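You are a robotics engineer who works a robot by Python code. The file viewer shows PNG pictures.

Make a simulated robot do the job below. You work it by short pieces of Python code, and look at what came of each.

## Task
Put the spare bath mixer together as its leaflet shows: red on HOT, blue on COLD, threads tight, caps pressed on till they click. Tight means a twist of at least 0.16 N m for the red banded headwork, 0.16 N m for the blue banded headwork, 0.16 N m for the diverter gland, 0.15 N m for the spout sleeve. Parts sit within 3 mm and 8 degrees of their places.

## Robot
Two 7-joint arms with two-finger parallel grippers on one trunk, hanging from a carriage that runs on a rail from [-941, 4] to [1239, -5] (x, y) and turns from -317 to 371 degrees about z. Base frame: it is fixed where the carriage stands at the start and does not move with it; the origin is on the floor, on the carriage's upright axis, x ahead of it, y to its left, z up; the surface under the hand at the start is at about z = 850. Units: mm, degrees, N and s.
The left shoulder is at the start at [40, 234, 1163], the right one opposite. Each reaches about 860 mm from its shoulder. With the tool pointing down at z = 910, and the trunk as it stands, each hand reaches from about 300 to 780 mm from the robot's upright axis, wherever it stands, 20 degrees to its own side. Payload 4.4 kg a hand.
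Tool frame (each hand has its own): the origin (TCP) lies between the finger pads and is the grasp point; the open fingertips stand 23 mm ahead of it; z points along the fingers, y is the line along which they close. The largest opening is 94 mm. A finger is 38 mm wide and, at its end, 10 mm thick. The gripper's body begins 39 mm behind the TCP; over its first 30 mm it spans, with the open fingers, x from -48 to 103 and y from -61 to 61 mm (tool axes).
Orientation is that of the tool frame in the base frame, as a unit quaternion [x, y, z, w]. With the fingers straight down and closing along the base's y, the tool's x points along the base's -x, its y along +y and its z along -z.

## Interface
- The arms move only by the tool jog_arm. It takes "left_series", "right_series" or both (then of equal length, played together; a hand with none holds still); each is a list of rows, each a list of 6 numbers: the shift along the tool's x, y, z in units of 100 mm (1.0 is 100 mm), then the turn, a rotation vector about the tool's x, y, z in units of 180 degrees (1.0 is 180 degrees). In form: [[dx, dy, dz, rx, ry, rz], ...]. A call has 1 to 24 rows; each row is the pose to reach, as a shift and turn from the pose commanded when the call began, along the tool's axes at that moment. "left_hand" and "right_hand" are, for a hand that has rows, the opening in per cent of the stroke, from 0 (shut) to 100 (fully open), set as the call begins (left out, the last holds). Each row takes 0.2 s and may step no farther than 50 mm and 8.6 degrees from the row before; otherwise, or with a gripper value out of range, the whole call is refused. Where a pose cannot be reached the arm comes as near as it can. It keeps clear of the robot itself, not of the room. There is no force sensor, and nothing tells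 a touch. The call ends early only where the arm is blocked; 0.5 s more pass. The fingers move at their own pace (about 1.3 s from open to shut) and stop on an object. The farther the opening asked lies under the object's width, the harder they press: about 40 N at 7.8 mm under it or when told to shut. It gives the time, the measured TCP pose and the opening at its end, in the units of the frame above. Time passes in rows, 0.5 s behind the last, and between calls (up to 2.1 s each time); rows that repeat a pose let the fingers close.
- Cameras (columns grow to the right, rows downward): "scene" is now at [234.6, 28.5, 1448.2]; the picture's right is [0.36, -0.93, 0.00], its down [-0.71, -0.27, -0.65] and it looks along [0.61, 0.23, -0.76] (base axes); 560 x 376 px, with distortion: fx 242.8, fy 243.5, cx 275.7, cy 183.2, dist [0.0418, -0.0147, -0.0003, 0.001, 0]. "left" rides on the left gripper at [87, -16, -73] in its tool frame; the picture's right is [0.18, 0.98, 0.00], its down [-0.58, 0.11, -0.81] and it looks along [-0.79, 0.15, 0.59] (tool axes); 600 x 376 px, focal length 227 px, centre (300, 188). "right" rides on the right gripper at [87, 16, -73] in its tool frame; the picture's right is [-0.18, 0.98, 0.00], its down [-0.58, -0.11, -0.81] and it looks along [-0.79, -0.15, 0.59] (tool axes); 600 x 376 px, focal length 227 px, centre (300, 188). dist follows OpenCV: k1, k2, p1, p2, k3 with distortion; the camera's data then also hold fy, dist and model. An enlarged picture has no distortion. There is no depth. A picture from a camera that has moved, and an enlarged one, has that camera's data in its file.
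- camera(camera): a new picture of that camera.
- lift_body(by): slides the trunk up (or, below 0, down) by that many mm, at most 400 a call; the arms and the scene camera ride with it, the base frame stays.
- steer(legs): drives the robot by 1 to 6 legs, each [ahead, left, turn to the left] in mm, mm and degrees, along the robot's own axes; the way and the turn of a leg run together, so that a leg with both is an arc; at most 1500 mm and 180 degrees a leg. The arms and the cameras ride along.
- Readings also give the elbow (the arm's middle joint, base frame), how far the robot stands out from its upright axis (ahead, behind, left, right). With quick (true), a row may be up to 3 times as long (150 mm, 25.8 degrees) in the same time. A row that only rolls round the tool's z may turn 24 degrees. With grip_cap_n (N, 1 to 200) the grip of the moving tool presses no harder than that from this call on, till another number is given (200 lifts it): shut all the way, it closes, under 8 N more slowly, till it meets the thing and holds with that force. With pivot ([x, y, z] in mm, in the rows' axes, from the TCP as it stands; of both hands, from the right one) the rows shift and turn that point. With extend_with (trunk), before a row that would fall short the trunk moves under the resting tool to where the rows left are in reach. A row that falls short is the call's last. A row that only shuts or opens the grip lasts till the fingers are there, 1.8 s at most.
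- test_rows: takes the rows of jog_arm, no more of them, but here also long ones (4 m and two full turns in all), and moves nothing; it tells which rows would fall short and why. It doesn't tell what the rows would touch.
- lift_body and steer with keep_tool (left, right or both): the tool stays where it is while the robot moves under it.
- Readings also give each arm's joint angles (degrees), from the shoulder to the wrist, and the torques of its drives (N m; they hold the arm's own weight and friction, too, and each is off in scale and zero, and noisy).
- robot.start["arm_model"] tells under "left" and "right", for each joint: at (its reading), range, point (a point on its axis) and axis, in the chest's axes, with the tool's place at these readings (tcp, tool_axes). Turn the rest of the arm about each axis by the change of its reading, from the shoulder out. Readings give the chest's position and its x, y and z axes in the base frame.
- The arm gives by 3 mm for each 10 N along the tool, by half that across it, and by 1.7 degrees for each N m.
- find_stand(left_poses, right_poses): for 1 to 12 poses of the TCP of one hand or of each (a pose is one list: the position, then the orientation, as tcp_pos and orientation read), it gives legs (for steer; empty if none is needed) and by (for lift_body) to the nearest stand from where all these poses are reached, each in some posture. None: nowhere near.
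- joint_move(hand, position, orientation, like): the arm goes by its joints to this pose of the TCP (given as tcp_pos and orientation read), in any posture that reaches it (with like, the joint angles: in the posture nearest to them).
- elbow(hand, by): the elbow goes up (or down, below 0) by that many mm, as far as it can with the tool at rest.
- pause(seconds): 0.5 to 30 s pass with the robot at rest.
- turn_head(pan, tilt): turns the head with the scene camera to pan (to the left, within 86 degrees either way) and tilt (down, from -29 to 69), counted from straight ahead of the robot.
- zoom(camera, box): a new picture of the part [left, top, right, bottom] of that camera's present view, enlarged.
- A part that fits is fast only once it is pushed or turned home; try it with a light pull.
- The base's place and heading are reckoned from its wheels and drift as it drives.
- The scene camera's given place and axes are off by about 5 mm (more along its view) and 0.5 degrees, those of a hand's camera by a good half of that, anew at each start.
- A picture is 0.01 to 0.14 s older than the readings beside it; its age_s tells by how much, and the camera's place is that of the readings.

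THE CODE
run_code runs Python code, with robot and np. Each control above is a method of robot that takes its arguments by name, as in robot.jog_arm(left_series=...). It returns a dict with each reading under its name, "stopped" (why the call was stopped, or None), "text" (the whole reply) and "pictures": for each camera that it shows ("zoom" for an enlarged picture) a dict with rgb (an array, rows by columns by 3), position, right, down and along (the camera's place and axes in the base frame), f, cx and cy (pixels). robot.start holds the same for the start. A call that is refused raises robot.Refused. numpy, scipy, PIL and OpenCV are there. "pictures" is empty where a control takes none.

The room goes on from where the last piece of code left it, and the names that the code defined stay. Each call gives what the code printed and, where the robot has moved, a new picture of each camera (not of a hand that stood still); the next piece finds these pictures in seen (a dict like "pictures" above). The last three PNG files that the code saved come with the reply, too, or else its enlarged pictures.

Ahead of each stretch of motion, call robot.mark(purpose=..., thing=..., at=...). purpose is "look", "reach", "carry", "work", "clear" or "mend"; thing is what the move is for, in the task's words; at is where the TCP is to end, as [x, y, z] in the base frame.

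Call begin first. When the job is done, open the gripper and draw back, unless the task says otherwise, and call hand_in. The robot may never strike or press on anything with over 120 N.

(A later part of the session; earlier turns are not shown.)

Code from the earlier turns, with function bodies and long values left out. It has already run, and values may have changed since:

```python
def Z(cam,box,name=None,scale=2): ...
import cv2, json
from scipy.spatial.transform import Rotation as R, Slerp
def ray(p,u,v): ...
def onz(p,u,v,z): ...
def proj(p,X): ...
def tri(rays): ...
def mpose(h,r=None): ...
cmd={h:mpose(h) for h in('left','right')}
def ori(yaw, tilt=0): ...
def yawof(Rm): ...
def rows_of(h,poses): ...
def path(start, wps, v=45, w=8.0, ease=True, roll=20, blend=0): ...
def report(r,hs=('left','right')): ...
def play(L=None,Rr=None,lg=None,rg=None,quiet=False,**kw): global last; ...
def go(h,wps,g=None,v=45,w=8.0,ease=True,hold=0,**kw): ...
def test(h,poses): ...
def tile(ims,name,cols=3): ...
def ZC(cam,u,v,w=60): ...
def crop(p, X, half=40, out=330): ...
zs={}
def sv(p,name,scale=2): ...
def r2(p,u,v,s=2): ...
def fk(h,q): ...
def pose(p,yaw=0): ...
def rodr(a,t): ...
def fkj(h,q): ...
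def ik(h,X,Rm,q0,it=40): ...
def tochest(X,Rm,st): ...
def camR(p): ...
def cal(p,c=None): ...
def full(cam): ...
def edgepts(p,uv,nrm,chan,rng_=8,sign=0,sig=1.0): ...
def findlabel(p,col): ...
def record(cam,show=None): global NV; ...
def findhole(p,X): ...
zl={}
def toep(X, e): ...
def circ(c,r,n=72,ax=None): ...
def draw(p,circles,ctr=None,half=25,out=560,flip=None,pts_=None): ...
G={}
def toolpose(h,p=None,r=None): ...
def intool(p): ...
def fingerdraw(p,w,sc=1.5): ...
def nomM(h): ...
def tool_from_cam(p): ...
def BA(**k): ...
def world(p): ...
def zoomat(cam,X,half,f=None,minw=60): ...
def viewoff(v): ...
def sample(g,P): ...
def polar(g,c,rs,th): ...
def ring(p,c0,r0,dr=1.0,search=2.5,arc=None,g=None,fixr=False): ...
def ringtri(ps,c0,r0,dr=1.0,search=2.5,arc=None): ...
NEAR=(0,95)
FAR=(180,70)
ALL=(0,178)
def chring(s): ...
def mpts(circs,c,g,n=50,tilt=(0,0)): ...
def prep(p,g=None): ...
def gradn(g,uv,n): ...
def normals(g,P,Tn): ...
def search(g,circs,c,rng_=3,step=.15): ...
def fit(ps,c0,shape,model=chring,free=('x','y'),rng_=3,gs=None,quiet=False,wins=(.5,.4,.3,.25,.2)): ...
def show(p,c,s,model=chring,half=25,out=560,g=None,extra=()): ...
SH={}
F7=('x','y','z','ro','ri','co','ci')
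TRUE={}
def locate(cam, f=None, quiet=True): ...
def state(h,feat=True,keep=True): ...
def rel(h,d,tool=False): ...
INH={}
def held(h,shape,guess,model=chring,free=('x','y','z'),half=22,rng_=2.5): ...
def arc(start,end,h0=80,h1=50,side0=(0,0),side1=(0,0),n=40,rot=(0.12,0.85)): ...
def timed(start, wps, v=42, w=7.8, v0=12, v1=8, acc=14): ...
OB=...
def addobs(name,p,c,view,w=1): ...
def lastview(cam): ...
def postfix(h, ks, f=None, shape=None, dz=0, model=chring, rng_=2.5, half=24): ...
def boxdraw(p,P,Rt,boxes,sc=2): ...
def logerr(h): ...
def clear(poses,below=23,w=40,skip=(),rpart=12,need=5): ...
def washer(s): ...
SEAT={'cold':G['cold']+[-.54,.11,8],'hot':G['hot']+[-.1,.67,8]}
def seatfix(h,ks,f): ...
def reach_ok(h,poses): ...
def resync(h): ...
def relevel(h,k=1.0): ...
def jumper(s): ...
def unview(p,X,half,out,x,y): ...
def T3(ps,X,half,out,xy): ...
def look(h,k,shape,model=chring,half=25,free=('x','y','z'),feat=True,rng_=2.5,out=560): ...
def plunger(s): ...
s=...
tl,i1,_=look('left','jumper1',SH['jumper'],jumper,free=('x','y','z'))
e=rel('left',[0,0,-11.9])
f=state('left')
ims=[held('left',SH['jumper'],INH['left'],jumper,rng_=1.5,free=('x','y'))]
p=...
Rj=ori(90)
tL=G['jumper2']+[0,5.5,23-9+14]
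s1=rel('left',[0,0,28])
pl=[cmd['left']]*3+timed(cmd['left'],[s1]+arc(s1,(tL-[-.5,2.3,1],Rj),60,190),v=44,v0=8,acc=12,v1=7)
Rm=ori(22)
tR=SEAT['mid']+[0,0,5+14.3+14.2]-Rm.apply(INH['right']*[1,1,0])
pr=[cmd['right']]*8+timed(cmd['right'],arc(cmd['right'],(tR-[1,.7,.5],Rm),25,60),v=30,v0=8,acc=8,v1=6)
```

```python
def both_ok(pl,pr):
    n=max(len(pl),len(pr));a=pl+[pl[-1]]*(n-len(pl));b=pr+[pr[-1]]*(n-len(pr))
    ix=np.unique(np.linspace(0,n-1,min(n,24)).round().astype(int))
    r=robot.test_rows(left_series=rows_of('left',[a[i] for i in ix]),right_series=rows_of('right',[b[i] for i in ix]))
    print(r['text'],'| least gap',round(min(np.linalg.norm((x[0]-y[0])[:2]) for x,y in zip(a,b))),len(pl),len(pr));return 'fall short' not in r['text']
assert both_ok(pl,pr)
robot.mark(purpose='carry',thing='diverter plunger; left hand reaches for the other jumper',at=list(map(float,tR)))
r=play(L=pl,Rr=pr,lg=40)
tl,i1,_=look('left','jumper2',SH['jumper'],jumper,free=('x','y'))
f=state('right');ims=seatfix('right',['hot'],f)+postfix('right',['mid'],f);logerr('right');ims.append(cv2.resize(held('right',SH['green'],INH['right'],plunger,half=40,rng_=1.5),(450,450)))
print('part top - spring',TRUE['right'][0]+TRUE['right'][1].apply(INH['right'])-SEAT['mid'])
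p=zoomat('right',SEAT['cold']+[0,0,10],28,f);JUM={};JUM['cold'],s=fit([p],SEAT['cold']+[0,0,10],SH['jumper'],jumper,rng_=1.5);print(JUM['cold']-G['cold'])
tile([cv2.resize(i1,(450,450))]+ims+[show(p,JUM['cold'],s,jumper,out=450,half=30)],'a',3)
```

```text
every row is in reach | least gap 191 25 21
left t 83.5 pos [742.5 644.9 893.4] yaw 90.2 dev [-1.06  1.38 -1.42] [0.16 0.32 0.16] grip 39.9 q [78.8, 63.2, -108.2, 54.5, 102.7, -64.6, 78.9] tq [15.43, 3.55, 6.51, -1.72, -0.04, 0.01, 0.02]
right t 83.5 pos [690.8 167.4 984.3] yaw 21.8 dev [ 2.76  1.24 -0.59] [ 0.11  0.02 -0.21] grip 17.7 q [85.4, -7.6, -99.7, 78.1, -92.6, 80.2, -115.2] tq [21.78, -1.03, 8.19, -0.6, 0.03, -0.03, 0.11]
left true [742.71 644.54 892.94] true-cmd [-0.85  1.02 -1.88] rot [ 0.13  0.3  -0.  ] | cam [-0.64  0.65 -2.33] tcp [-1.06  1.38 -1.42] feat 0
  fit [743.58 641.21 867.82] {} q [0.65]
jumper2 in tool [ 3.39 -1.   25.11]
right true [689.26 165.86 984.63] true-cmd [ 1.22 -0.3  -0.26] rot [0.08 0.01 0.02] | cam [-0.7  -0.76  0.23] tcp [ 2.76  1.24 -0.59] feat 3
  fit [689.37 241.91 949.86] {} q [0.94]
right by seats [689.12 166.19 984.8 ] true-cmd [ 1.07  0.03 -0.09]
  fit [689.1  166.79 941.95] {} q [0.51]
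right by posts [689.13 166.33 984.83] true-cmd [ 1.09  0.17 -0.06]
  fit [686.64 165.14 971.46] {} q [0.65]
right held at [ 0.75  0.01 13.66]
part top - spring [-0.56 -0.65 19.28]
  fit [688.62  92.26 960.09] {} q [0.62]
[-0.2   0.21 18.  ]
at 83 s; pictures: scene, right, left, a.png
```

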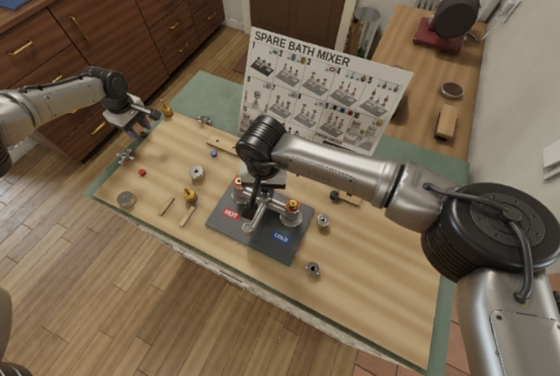

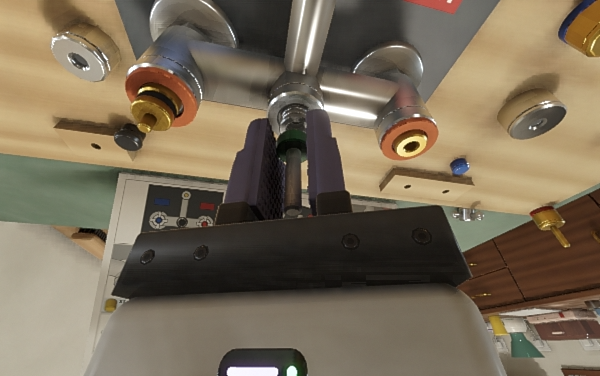

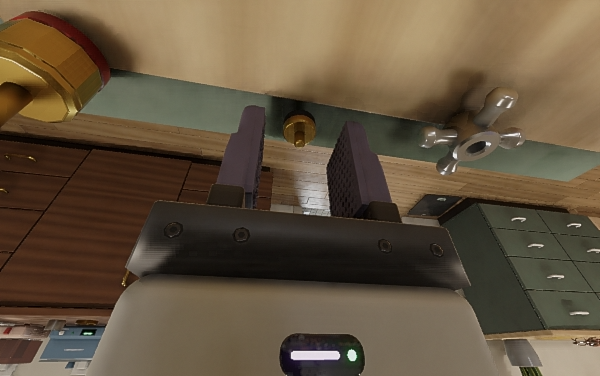

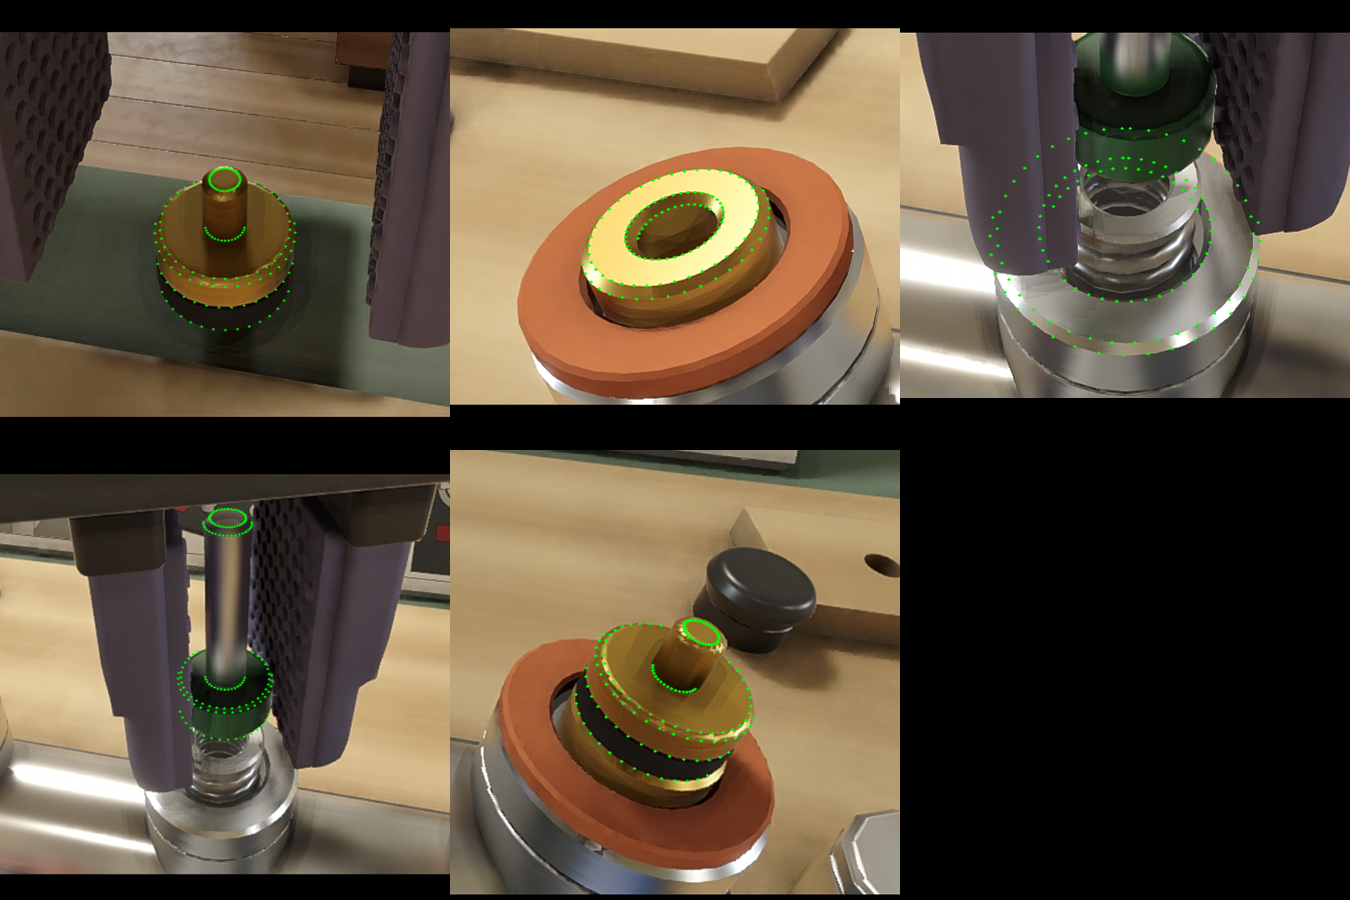

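```python
INH['right']=np.array([.2,-.05,14.2])
eR=rel('right',[0.05,.2,-10.3]);eL=rel('left',[-2,-.7,11.3],True)
robot.mark(purpose='carry',thing='diverter plunger; left hand reaches for the other jumper',at=list(map(float,eR[0])))
r=play(L=timed(cmd['left'],[rel('left',[-2,-.7,4],True),eL],v=5,v0=4,v1=2,acc=2),Rr=timed(cmd['right'],[eR],v=4,v0=3,v1=2,acc=2),lg=30)
tl,i1,_=look('left','jumper2',SH['jumper'],jumper,free=('x','y','z'))
f=state('right');ims=seatfix('right',['hot'],f)+postfix('right',['mid'],f);logerr('right');i2=held('right',SH['green'],INH['right'],plunger,half=40,rng_=1.5,free=('x','y'))
print('part top - spring',TRUE['right'][0]+TRUE['right'][1].apply(INH['right'])-SEAT['mid'])
tile([i1,i2,ims[1]],'a',3)
```

```text
left t 84.6 pos [742.6 646.4 882.4] yaw 90.2 dev [-1.66  0.88 -1.12] [0.16 0.32 0.16] grip 30.1 q [77.0, 62.2, -107.7, 52.3, 103.6, -63.7, 77.5] tq [14.36, 3.6, 6.33, -2.25, 0.02, 0.08, -0.05]
right t 84.6 pos [690.  167.2 975.4] yaw 22.0 dev [1.91 0.84 0.81] [-0.   -0.    0.01] grip 17.7 q [84.6, -7.9, -100.3, 77.5, -93.3, 79.5, -115.3] tq [20.71, -0.86, 7.36, -0.28, -0.06, -0.12, 0.16]
left true [742.82 646.65 882.33] true-cmd [-1.44  1.14 -1.19] rot [0.18 0.29 0.06] | cam [-1.22  1.39 -1.27] tcp [-1.66  0.88 -1.12] feat 0
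  fit [743.95 641.35 867.75] {} q [0.71]
jumper2 in tool [ 5.35 -1.2  14.55]
right true [689.16 166.38 974.97] true-cmd [1.07 0.03 0.38] rot [ 0.09 -0.04  0.04] | cam [0.51 0.06 1.  ] tcp [1.91 0.84 0.81] feat 3
  fit [689.44 241.82 949.86] {} q [0.97]
right by seats [688.94 166.78 975.14] true-cmd [0.85 0.42 0.55]
  fit [689.04 166.68 941.95] {} q [0.44]
right by posts [688.99 167.01 975.21] true-cmd [0.89 0.66 0.62]
  fit [688.65 166.31 961.39] {} q [0.6]
right held at [ 0.01 -0.14 14.2 ]
part top - spring [0.05 0.18 9.12]
at 85 s; pictures: scene, right, left, a.png
```

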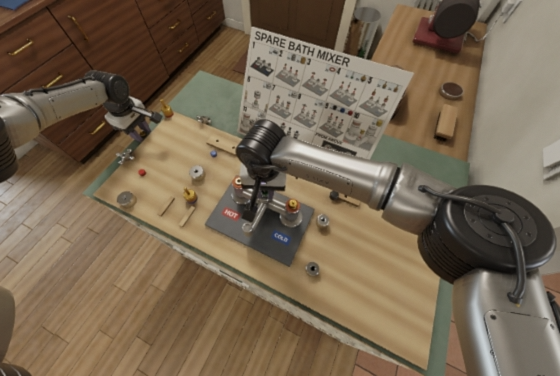

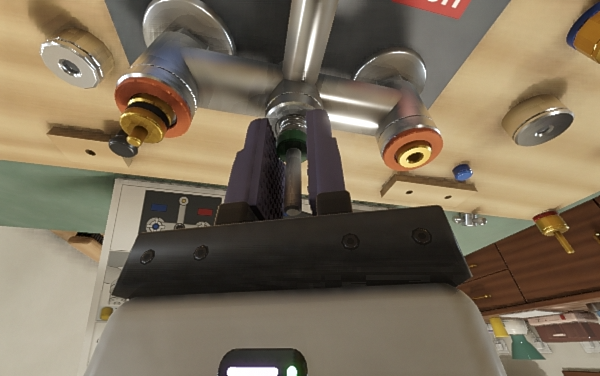

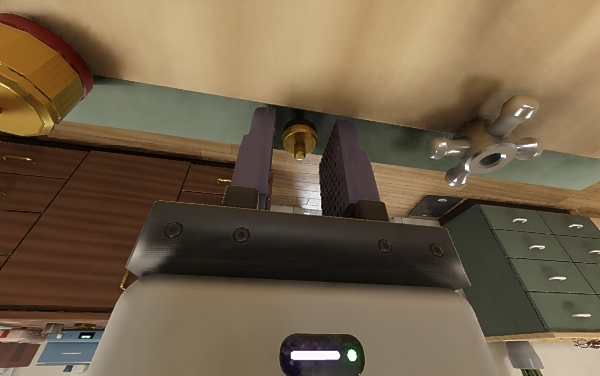

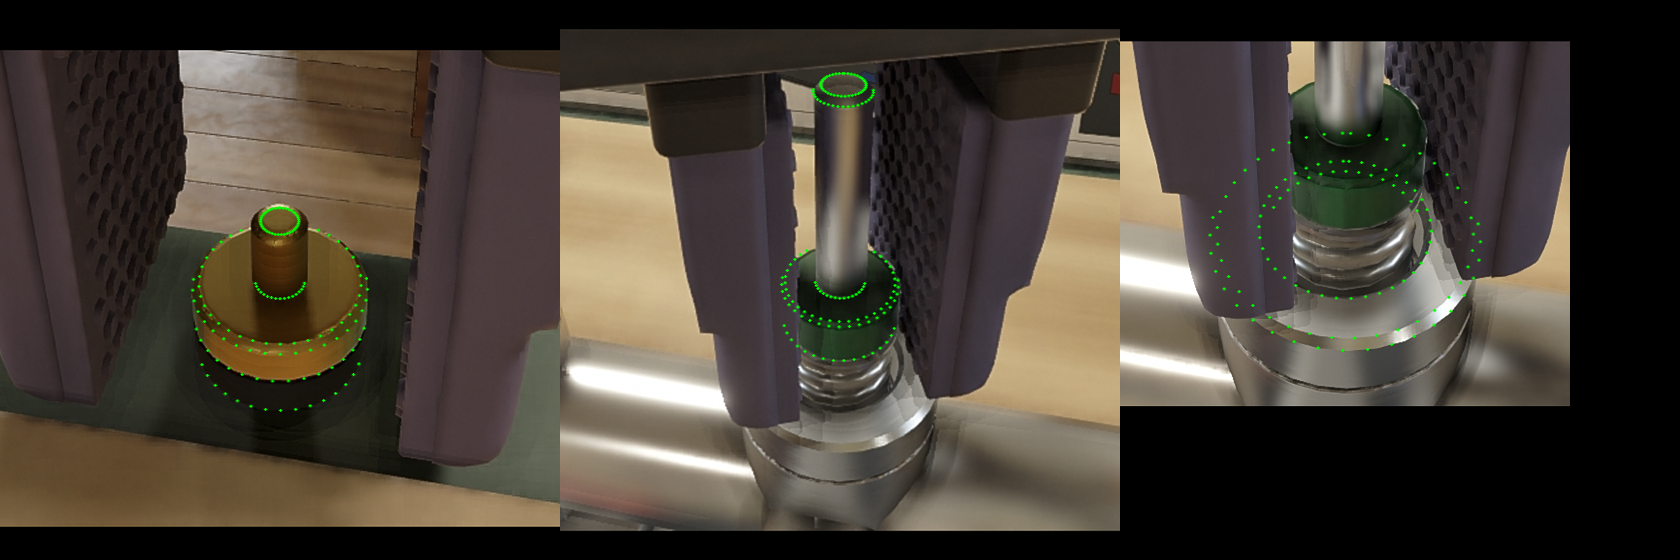

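```python
OB['mid'][3]=961;OB['rod']=[*G['mid'][:2],5,997]
s1=rel('right',[0,0,56]);tR=[650,-90,1040]
pr=[cmd['right']]*3+timed(cmd['right'],[s1]+arc(s1,(tR,ori(15)),20,10),v=40,v0=8,acc=10)
eL=rel('left',[0,-.9,.5],True)
robot.mark(purpose='clear',thing='diverter plunger; left hand grips the jumper',at=tR)
r=play(L=[eL]*4,Rr=pr[:5],lg=0,rg=40,grip_cap_n=7,quiet=True)
r=play(L=[eL],Rr=pr[5:],grip_cap_n=20)
i1=held('left',SH['jumper'],[5.3,0,14],jumper,rng_=2)
f=state('right');record('scene')
p=zoomat('right',SEAT['mid']+[0,0,22],40,f);p2=zoomat('scene',SEAT['mid']+[0,0,22],35,None,50)
c,s=fit([p,p2],SEAT['mid']+[0,0,8.4],SH['green'],plunger,free=('x','y','z','tx','ty'),rng_=1.5);print(c-G['mid']);JUM['mid']=c
tile([i1,show(p,c,s,plunger,half=50),show(p2,c,s,plunger,half=40)],'a',3)
```

```text
left t 89.2 pos [743.2 647.  882.3] yaw 90.0 dev [-1.96  1.48 -0.72] [ 0.08  0.24 -0.  ] grip 18.1 q [76.9, 61.8, -107.9, 51.7, 104.0, -63.5, 77.2] tq [15.64, 4.54, 6.1, -1.8, -0.05, 0.04, 0.0]
right t 89.2 pos [ 652.3  -89.7 1039.6] yaw 15.1 dev [ 2.3  0.3 -0.4] [-0.01  0.11  0.06] grip 39.9 q [92.4, 32.9, -99.3, 120.0, -92.0, 82.1, -107.5] tq [19.99, -0.81, 7.91, -0.77, 0.12, 0.04, 0.15]
  fit [743.25 642.18 867.18] {} q [0.64]
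left held at [ 5.28 -0.03 14.25]
right true [ 651.66  -89.29 1039.93] true-cmd [ 1.66  0.71 -0.07] rot [-0.07  0.17  0.08] | cam [ 1.55 -0.1  -0.47] tcp [ 2.3  0.3 -0.4] feat 7
scene 53 [('cold', array([-0. ,  0.1, -0. ])), ('hot', array([ 0. , -0.1,  0. ])), ('h0', array([0. , 0.1, 0. ])), ('h1', array([0.1, 0.2, 0. ])), ('h2', array([0.1, 0.1, 0. ]))]
  fit [689.18 164.79 960.16] {'tx': -0.022, 'ty': -0.006} q [0.32, 0.47]
[ 0.04 -2.15 18.21]
at 89 s; pictures: scene, right, left, a.png
```

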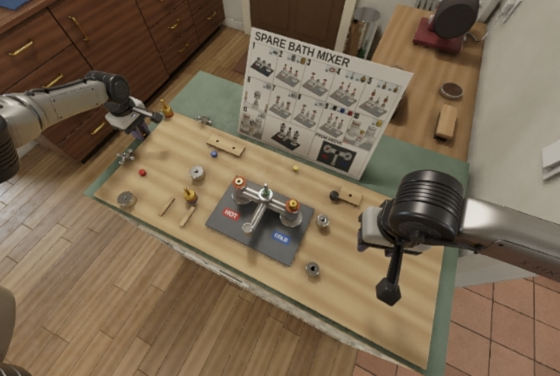

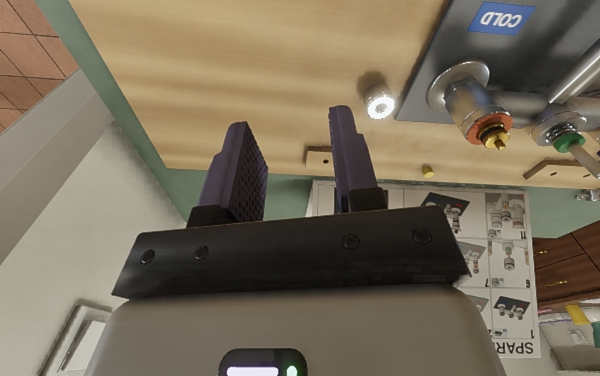

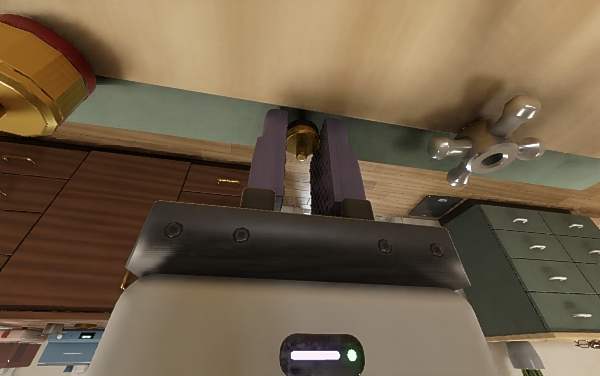

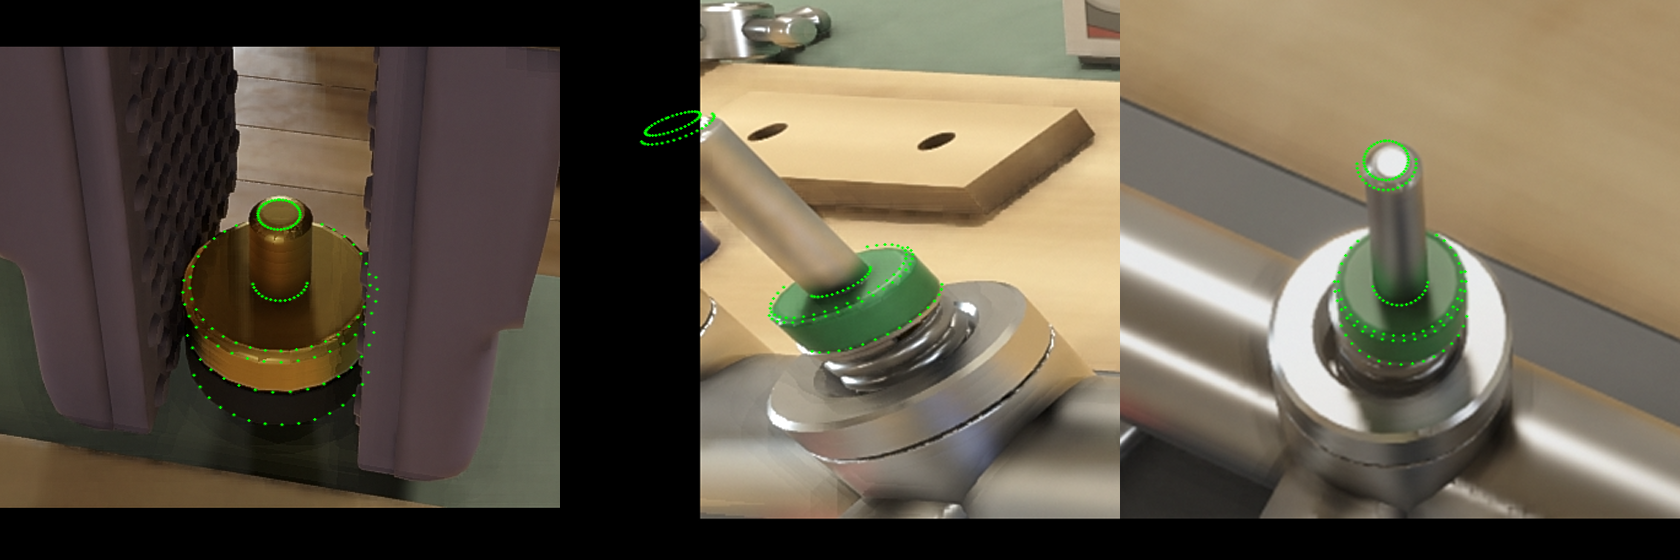

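```python
OB.pop('jumper2')
Rm=ori(-5);tL=SEAT['hot']+[0,0,5+14.3+17.5]-Rm.apply(INH['left']*[1,1,0])
s1=rel('left',[0,0,25])
pl=timed(cmd['left'],[s1]+arc(s1,(tL-[0,1.6,.5],Rm),150,70),v=34,v0=5,acc=8,v1=6)
clear(pl[1:-1],32,20,need=8);assert reach_ok('left',pl)
robot.mark(purpose='carry',thing='jumper (HOT)',at=list(map(float,tL)))
r=play(L=pl)
f=state('left');ims=seatfix('left',['hot'],f);logerr('left');ims.append(cv2.resize(held('left',SH['jumper'],INH['left'],jumper,rng_=1.5,free=('x','y')),(450,450)))
print('part top - seat',TRUE['left'][0]+TRUE['left'][1].apply(INH['left'])-SEAT['hot'])
p=zoomat('left',SEAT['mid']+[0,0,20],42,f);p2=zoomat('scene',SEAT['mid']+[0,0,22],35,None,50)
c,s=fit([p],JUM['mid'],SH['green'],plunger,free=('x','y','tx','ty'),rng_=2);print(c-G['mid'])
tile(ims+[show(p,c,s,plunger,half=50,out=900)],'a',3)
```

```text
clearance (10.0, 'hot', 'part', 18.0) of 19
left t 93.6 pos [695.7 241.3 986.5] yaw -4.8 dev [1.08 0.86 0.34] [0.01 0.34 0.19] grip 18.1 q [92.8, 51.1, -108.3, 114.7, 85.1, -74.9, 58.8] tq [15.97, -0.72, 8.46, 0.85, 0.03, 0.06, -0.02]
left true [694.45 241.59 986.3 ] true-cmd [-0.16  1.16  0.14] rot [0.11 0.29 0.27] | cam [-0.17  1.98  0.9 ] tcp [1.08 0.86 0.34] feat 3
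  fit [689.96 242.25 949.86] {} q [0.45]
left by seats [694.12 241.79 986.07] true-cmd [-0.5   1.36 -0.1 ]
  fit [689.08 242.84 972.84] {} q [0.6]
left held at [ 5.3  -0.04 14.25]
part top - seat [-0.6  -0.25 21.98]
  fit [689.08 164.54 960.16] {'tx': -0.014, 'ty': -0.017} q [0.65]
[-0.06 -2.4  18.21]
at 94 s; pictures: scene, left
```

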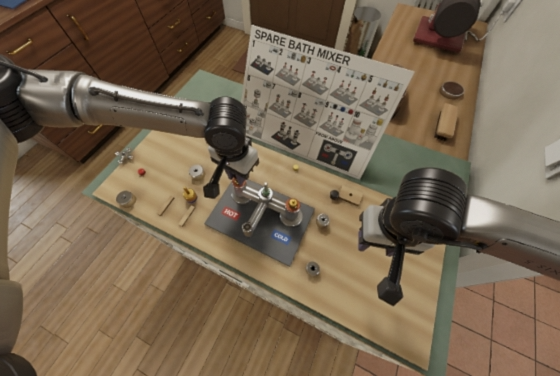

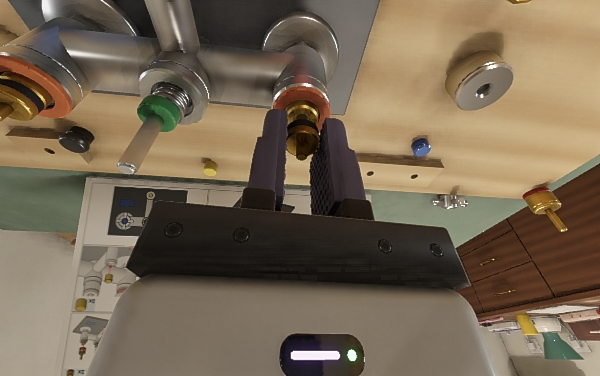

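```python
e=rel('left',[.35,.1,-11.9]);robot.mark(purpose='carry',thing='jumper (HOT)',at=list(map(float,e[0])))
r=play(L=timed(cmd['left'],[rel('left',[.35,.1,-3]),e],v=4,v0=3,v1=2,acc=2))
f=state('left');logerr('left');ims=[held('left',SH['jumper'],INH['left'],jumper,rng_=1.5,free=('x','y'))]
print('part top - seat',TRUE['left'][0]+TRUE['left'][1].apply(INH['left'])-SEAT['hot'])
p=zoomat('left',SEAT['mid']+[0,0,20],42,f);pm_r=zoomat('right',SEAT['mid']+[0,0,5],25)
c,s=fit([p],JUM['mid'],SH['green'],plunger,free=('x','y','z','tx','ty'),rng_=2);print(c-G['mid'])
p3=zoomat('left',SEAT['mid'],22,f)
tile(ims+[show(p,c,s,plunger,half=50),draw(p3,[(SEAT['mid'],9.6),(G['mid'],17)])],'a',3)
```

```text
left t 94.9 pos [694.8 241.7 973.7] yaw -4.7 dev [-0.17  1.16 -0.56] [0.13 0.34 0.3 ] grip 18.1 q [91.5, 50.7, -108.6, 113.9, 83.9, -73.9, 58.7] tq [15.39, -1.06, 8.66, 0.72, -0.1, 0.0, 0.03]
left true [695.69 242.19 974.44] true-cmd [0.73 1.66 0.18] rot [0.14 0.45 0.19] | cam [ 0.39  2.19 -0.44] tcp [-0.17  1.16 -0.56] feat 3
  fit [690.   243.15 959.62] {} q [0.45]
left held at [ 5.26 -0.04 14.25]
part top - seat [ 0.98  0.16 10.37]
  fit [690.42 163.61 958.93] {'tx': 0.009, 'ty': 0.012} q [0.75]
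[ 1.28 -3.33 16.98]
at 95 s; pictures: scene, left, a.png
```

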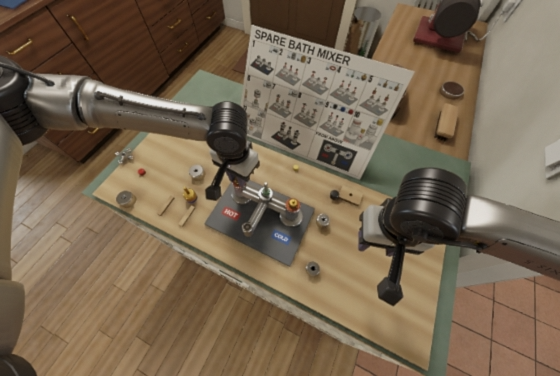

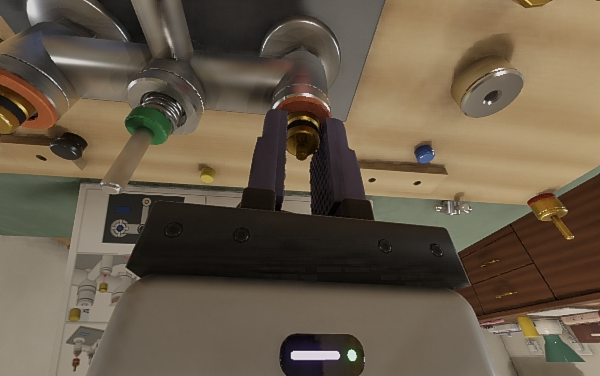

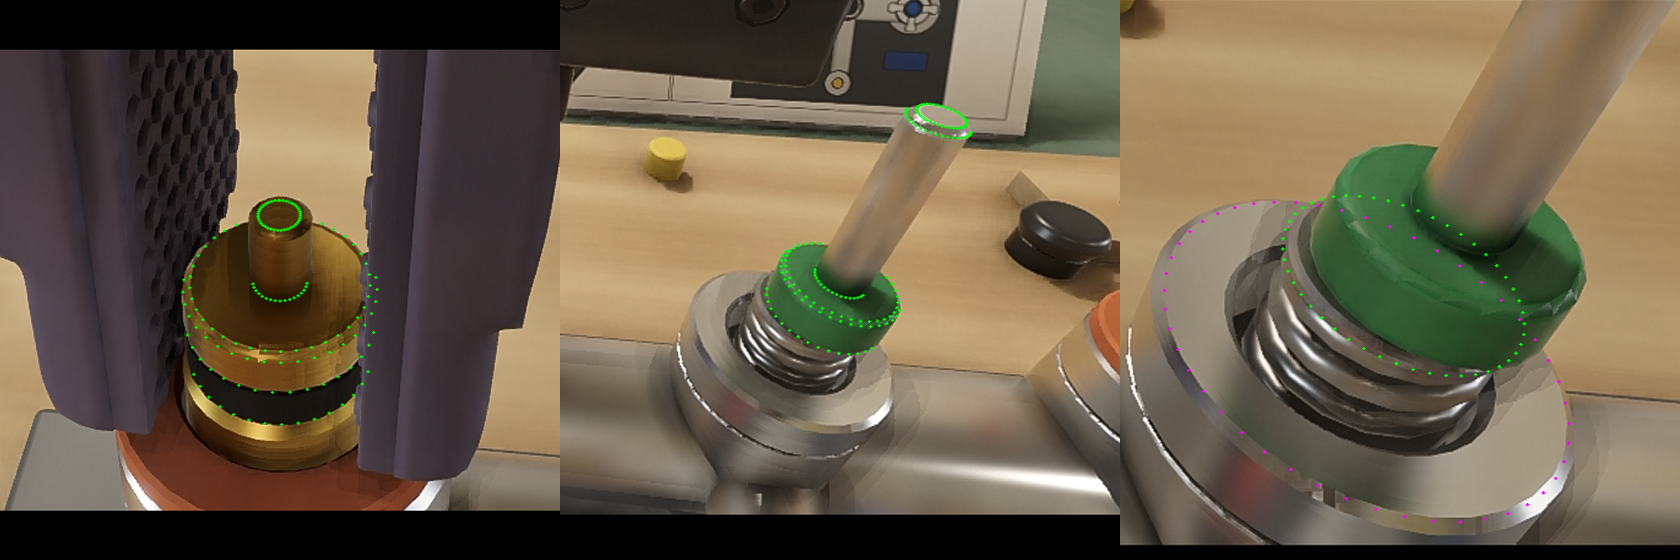

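```python
fs_=full('scene');zs3={}
XB=G['blueHW']+[0,0,22];XR=G['redHW']+[0,0,22];XG=G['gland']+[0,0,5]
zs3['blueHW']=zoomat('scene',XB,50,fs_,45);zs3['redHW']=zoomat('scene',XR,50,fs_,45);zs3['gland']=zoomat('scene',XG,30,fs_,45)
plr=zoomat('left',XR,50);prg=zoomat('right',XG,30)
tile([draw(zs['blueHW'],[(XB,1)],half=50,out=560),draw(zs3['blueHW'],[(XB,1)],half=50,out=560),draw(zs['redHW'],[(XR,1)],half=50,out=560),draw(plr,[(XR,1)],half=50,out=560),draw(zs3['redHW'],[(XR,1)],half=50,out=560),draw(prg,[(XG,1)],half=30,out=560)],'a',3)
print(XB,XR,XG)
```

```text
[619.97 371.93 894.  ] [858.11 627.29 894.  ] [714.42  10.92 877.  ]
at 95 s; pictures: a.png
```

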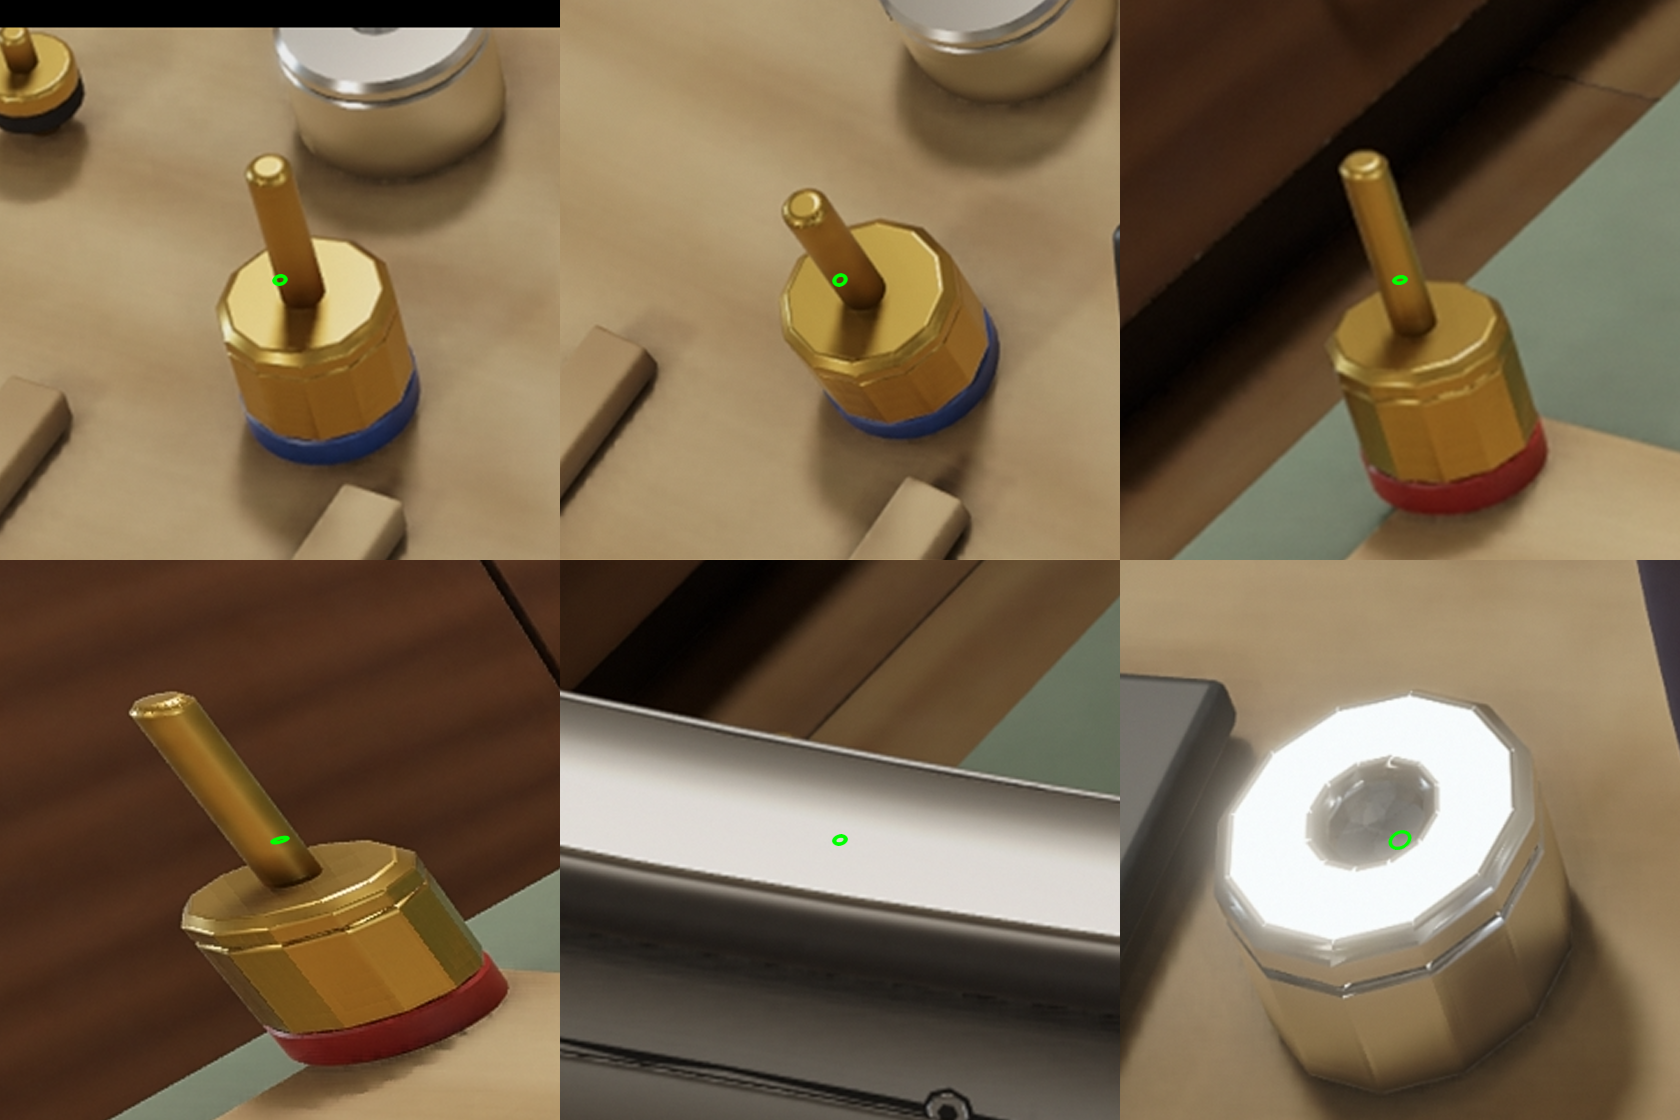

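```python
HB=[zs['blueHW'],zs3['blueHW']];HR=[zs['redHW'],plr]
a=T3(HB,XB,50,560,[(268,166),(244,205)]);b=T3(HB,XB,50,560,[(303,292),(301,291)]);print(a,b)
c=T3(HR,XR,50,560,[(243,159),(161,139)]);d=T3(HR,XR,50,560,[(293,322),(294,312)]);print(c,d)
def headwork(s): return [(s['rs']-s['cs'],s['hs'],ALL),(s['rs'],s['hs']-s['cs'],NEAR),(s['rs'],0,(0,80)),(s['rb'],-s['h'],(0,75)),(s['rb'],-s['h']+s['hb'],(0,75)),(s['rt'],0,(0,150))]
s0=dict(rs=3.8,cs=1,hs=33,rb=15.8,h=29,hb=5,rt=14.3)
G['blueHW'],sb=fit(HB,np.r_[a[0][:2],b[0][2]],dict(s0,hs=a[0][2]-b[0][2],h=b[0][2]-861),headwork,free=('x','y','z','rs','hs','rb','h','hb','rt'),rng_=0,wins=(1.5,1,.7,.5,.4,.3,.3))
G['redHW'],sr=fit(HR,np.r_[c[0][:2],d[0][2]],dict(s0,hs=c[0][2]-d[0][2],h=d[0][2]-861),headwork,free=('x','y','z','rs','hs','rb','h','hb','rt'),rng_=0,wins=(1.5,1,.7,.5,.4,.3,.3))
GL=[prg,zs['gland'],zs3['gland']];X=onz(world(prg),*proj(world(prg),unview(prg,XG,30,560,252,252)[0]+200*unview(prg,XG,30,560,252,252)[1]),886)
G['gland'],SH['gland']=fit(GL,X,dict(ro=16.3,ri=5,co=1.7,ci=1.5),free=F7,rng_=5)
tile([show(p,G['blueHW'],sb,headwork,half=45) for p in HB]+[show(p,G['redHW'],sr,headwork,half=45) for p in HR]+[show(p,G['gland'],SH['gland'],half=35,extra=[([*G['gland'][:2],861],16.3)]) for p in GL[:2]],'a',3)
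```

```text
(array([620.9 , 368.31, 924.52]), [0.10134362629211333, 0.10134362629225226]) (array([620.25, 368.03, 892.2 ]), [0.23014604407062347, 0.23014604407063025])
(array([853.25, 622.02, 923.23]), [0.15855257988962865, 0.15855257988957686]) (array([853.06, 622.09, 890.18]), [0.4319468146197453, 0.43194681461978945])
  fit [621.06 368.34 890.27] {'rs': 3.393, 'hs': 33.833, 'rb': 15.608, 'h': 29.498, 'hb': 7.514, 'rt': 13.42} q [0.85, 0.8]
  fit [852.22 621.32 890.02] {'rs': 4.244, 'hs': 33.416, 'rb': 15.535, 'h': 29.955, 'hb': 7.334, 'rt': 13.692} q [0.82, 0.73]
  fit [711.43  10.76 886.87] {'ro': 16.198, 'ri': 4.597, 'co': 1.81, 'ci': 1.764} q [0.58, 0.77, 0.6]
at 95 s; pictures: a.png
```

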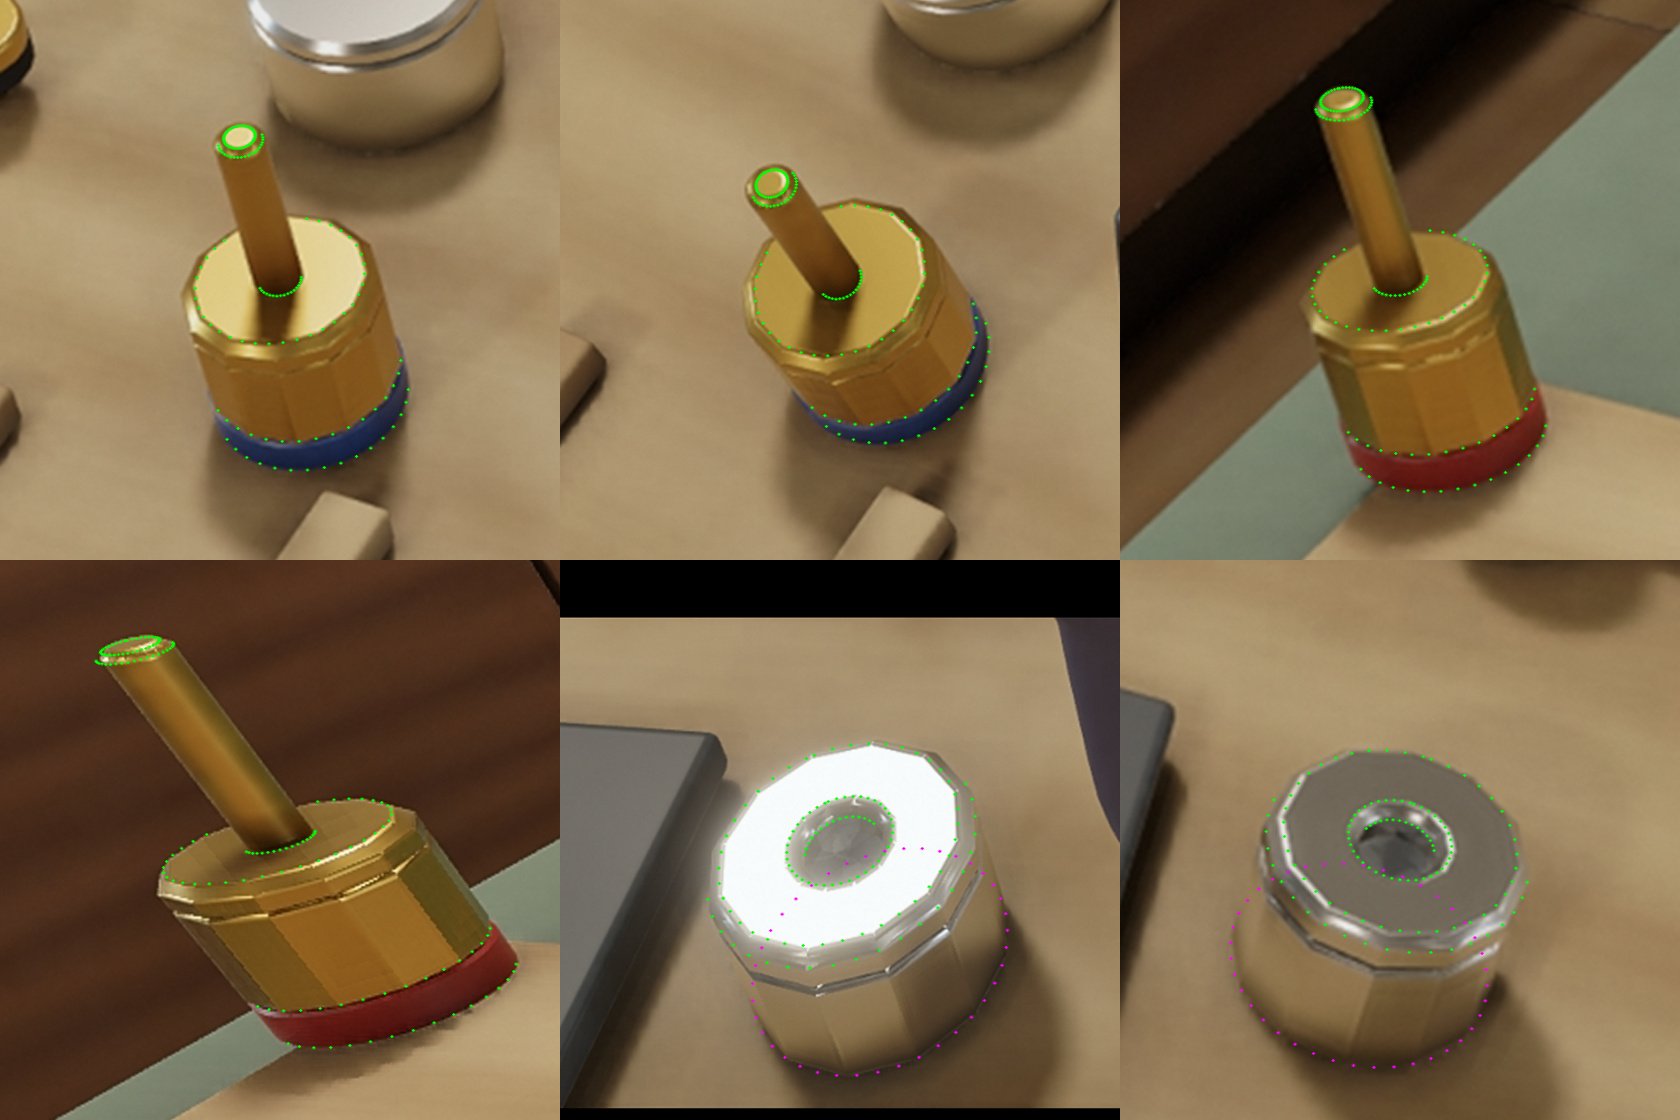

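```python
def mpts(circs,c,g,n=50,tilt=(0,0)):
    d=g['position']-c;a0=np.arctan2(d[1],d[0]);P=[];Tn=[]
    for cc in circs:
        r,dz,arc_=cc[:3]
        th=a0+np.radians(arc_[0]+np.linspace(-arc_[1],arc_[1],max(8,int(n*arc_[1]/178))));tn=th
        if len(cc)>3:   # twelve-gon, r across flats, cc[3] = direction of a flat's normal in degrees
            e=(th-np.radians(cc[3])+np.pi/12)%(np.pi/6)-np.pi/12;r=r/np.cos(e);tn=th-e
        P.append(np.c_[r*np.cos(th),r*np.sin(th),dz+0*th]);Tn.append(np.c_[-np.sin(tn),np.cos(tn),0*th])
    P=np.concatenate(P);Tn=np.concatenate(Tn)
    if np.any(tilt): Rt=R.from_rotvec([tilt[0],tilt[1],0]);P=Rt.apply(P);Tn=Rt.apply(Tn)
    return P+c,Tn
def headwork(s): return [(s['rs']-s['cs'],s['hs'],ALL),(s['rs'],s['hs']-s['cs'],NEAR),(s['rs'],0,(0,80)),(s['rb'],-s['h'],(0,75)),(s['rb'],-s['h']+s['hb'],(0,75)),(s['rt'],0,(0,150),s['ph']),(s['ro'],-s['co'],NEAR,s['ph'])]
def gland(s): return [(s['ro']-s['co'],0,ALL,s['ph']),(s['ro'],-s['co'],NEAR,s['ph']),(s['ri']+s['ci'],0,ALL,s['ph']),(s['ri'],-s['ci'],FAR),(s['ro'],-s['hg'],(0,70),s['ph'])]
def phase(ps,c,s,model,gs=None):
    gs=gs or [prep(p) for p in ps];sc=[]
    for ph in np.arange(0,30,1.):
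        t=0
        for g in gs:
            P,Tn=mpts(model(dict(s,ph=ph)),np.array(c),g,240);uv,n=normals(g,P,Tn);t+=np.tanh(gradn(g,uv[:,None],n[:,None])/8).mean()
        sc.append(t)
    return float(np.argmax(sc))
s=dict(rs=3.7,cs=1.1,hs=33.6,rb=15.55,h=29.6,hb=7.3,rt=13.3,ro=15,co=1.7)
for k,ps in(('blueHW',HB),('redHW',HR)):
    s['ph']=phase(ps,G[k],s,headwork);G[k],SH[k]=fit(ps,G[k],s,headwork,free=('x','y','z','ph','rt','ro','co'),rng_=0,wins=(.7,.5,.4,.3,.3))
s=dict(ro=15.9,ri=4.6,co=1.75,ci=1.7,hg=6);s['ph']=phase(GL,G['gland'],s,gland);G['gland'],SH['gland']=fit(GL,G['gland'],s,gland,free=F7+('ph','hg'),rng_=0,wins=(.7,.5,.4,.3,.3))
tile([show(p,G['blueHW'],SH['blueHW'],headwork,half=35) for p in HB]+[show(p,G['redHW'],SH['redHW'],headwork,half=35) for p in HR]+[show(p,G['gland'],SH['gland'],gland,half=25) for p in GL[:2]],'a',3)
```

```text
fit [620.89 368.26 890.67] {'ph': 10.466, 'rt': 13.314, 'ro': 15.148, 'co': 2.088} q [0.87, 0.72]
  fit [851.5  620.44 890.32] {'ph': 16.588, 'rt': 13.648, 'ro': 15.306, 'co': 2.287} q [0.81, 0.72]
  fit [711.12  10.54 886.89] {'ro': 15.822, 'ri': 4.829, 'co': 1.835, 'ci': 1.744, 'ph': 20.169, 'hg': 5.014} q [0.81, 0.81, 0.74]
at 95 s; pictures: a.png
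```

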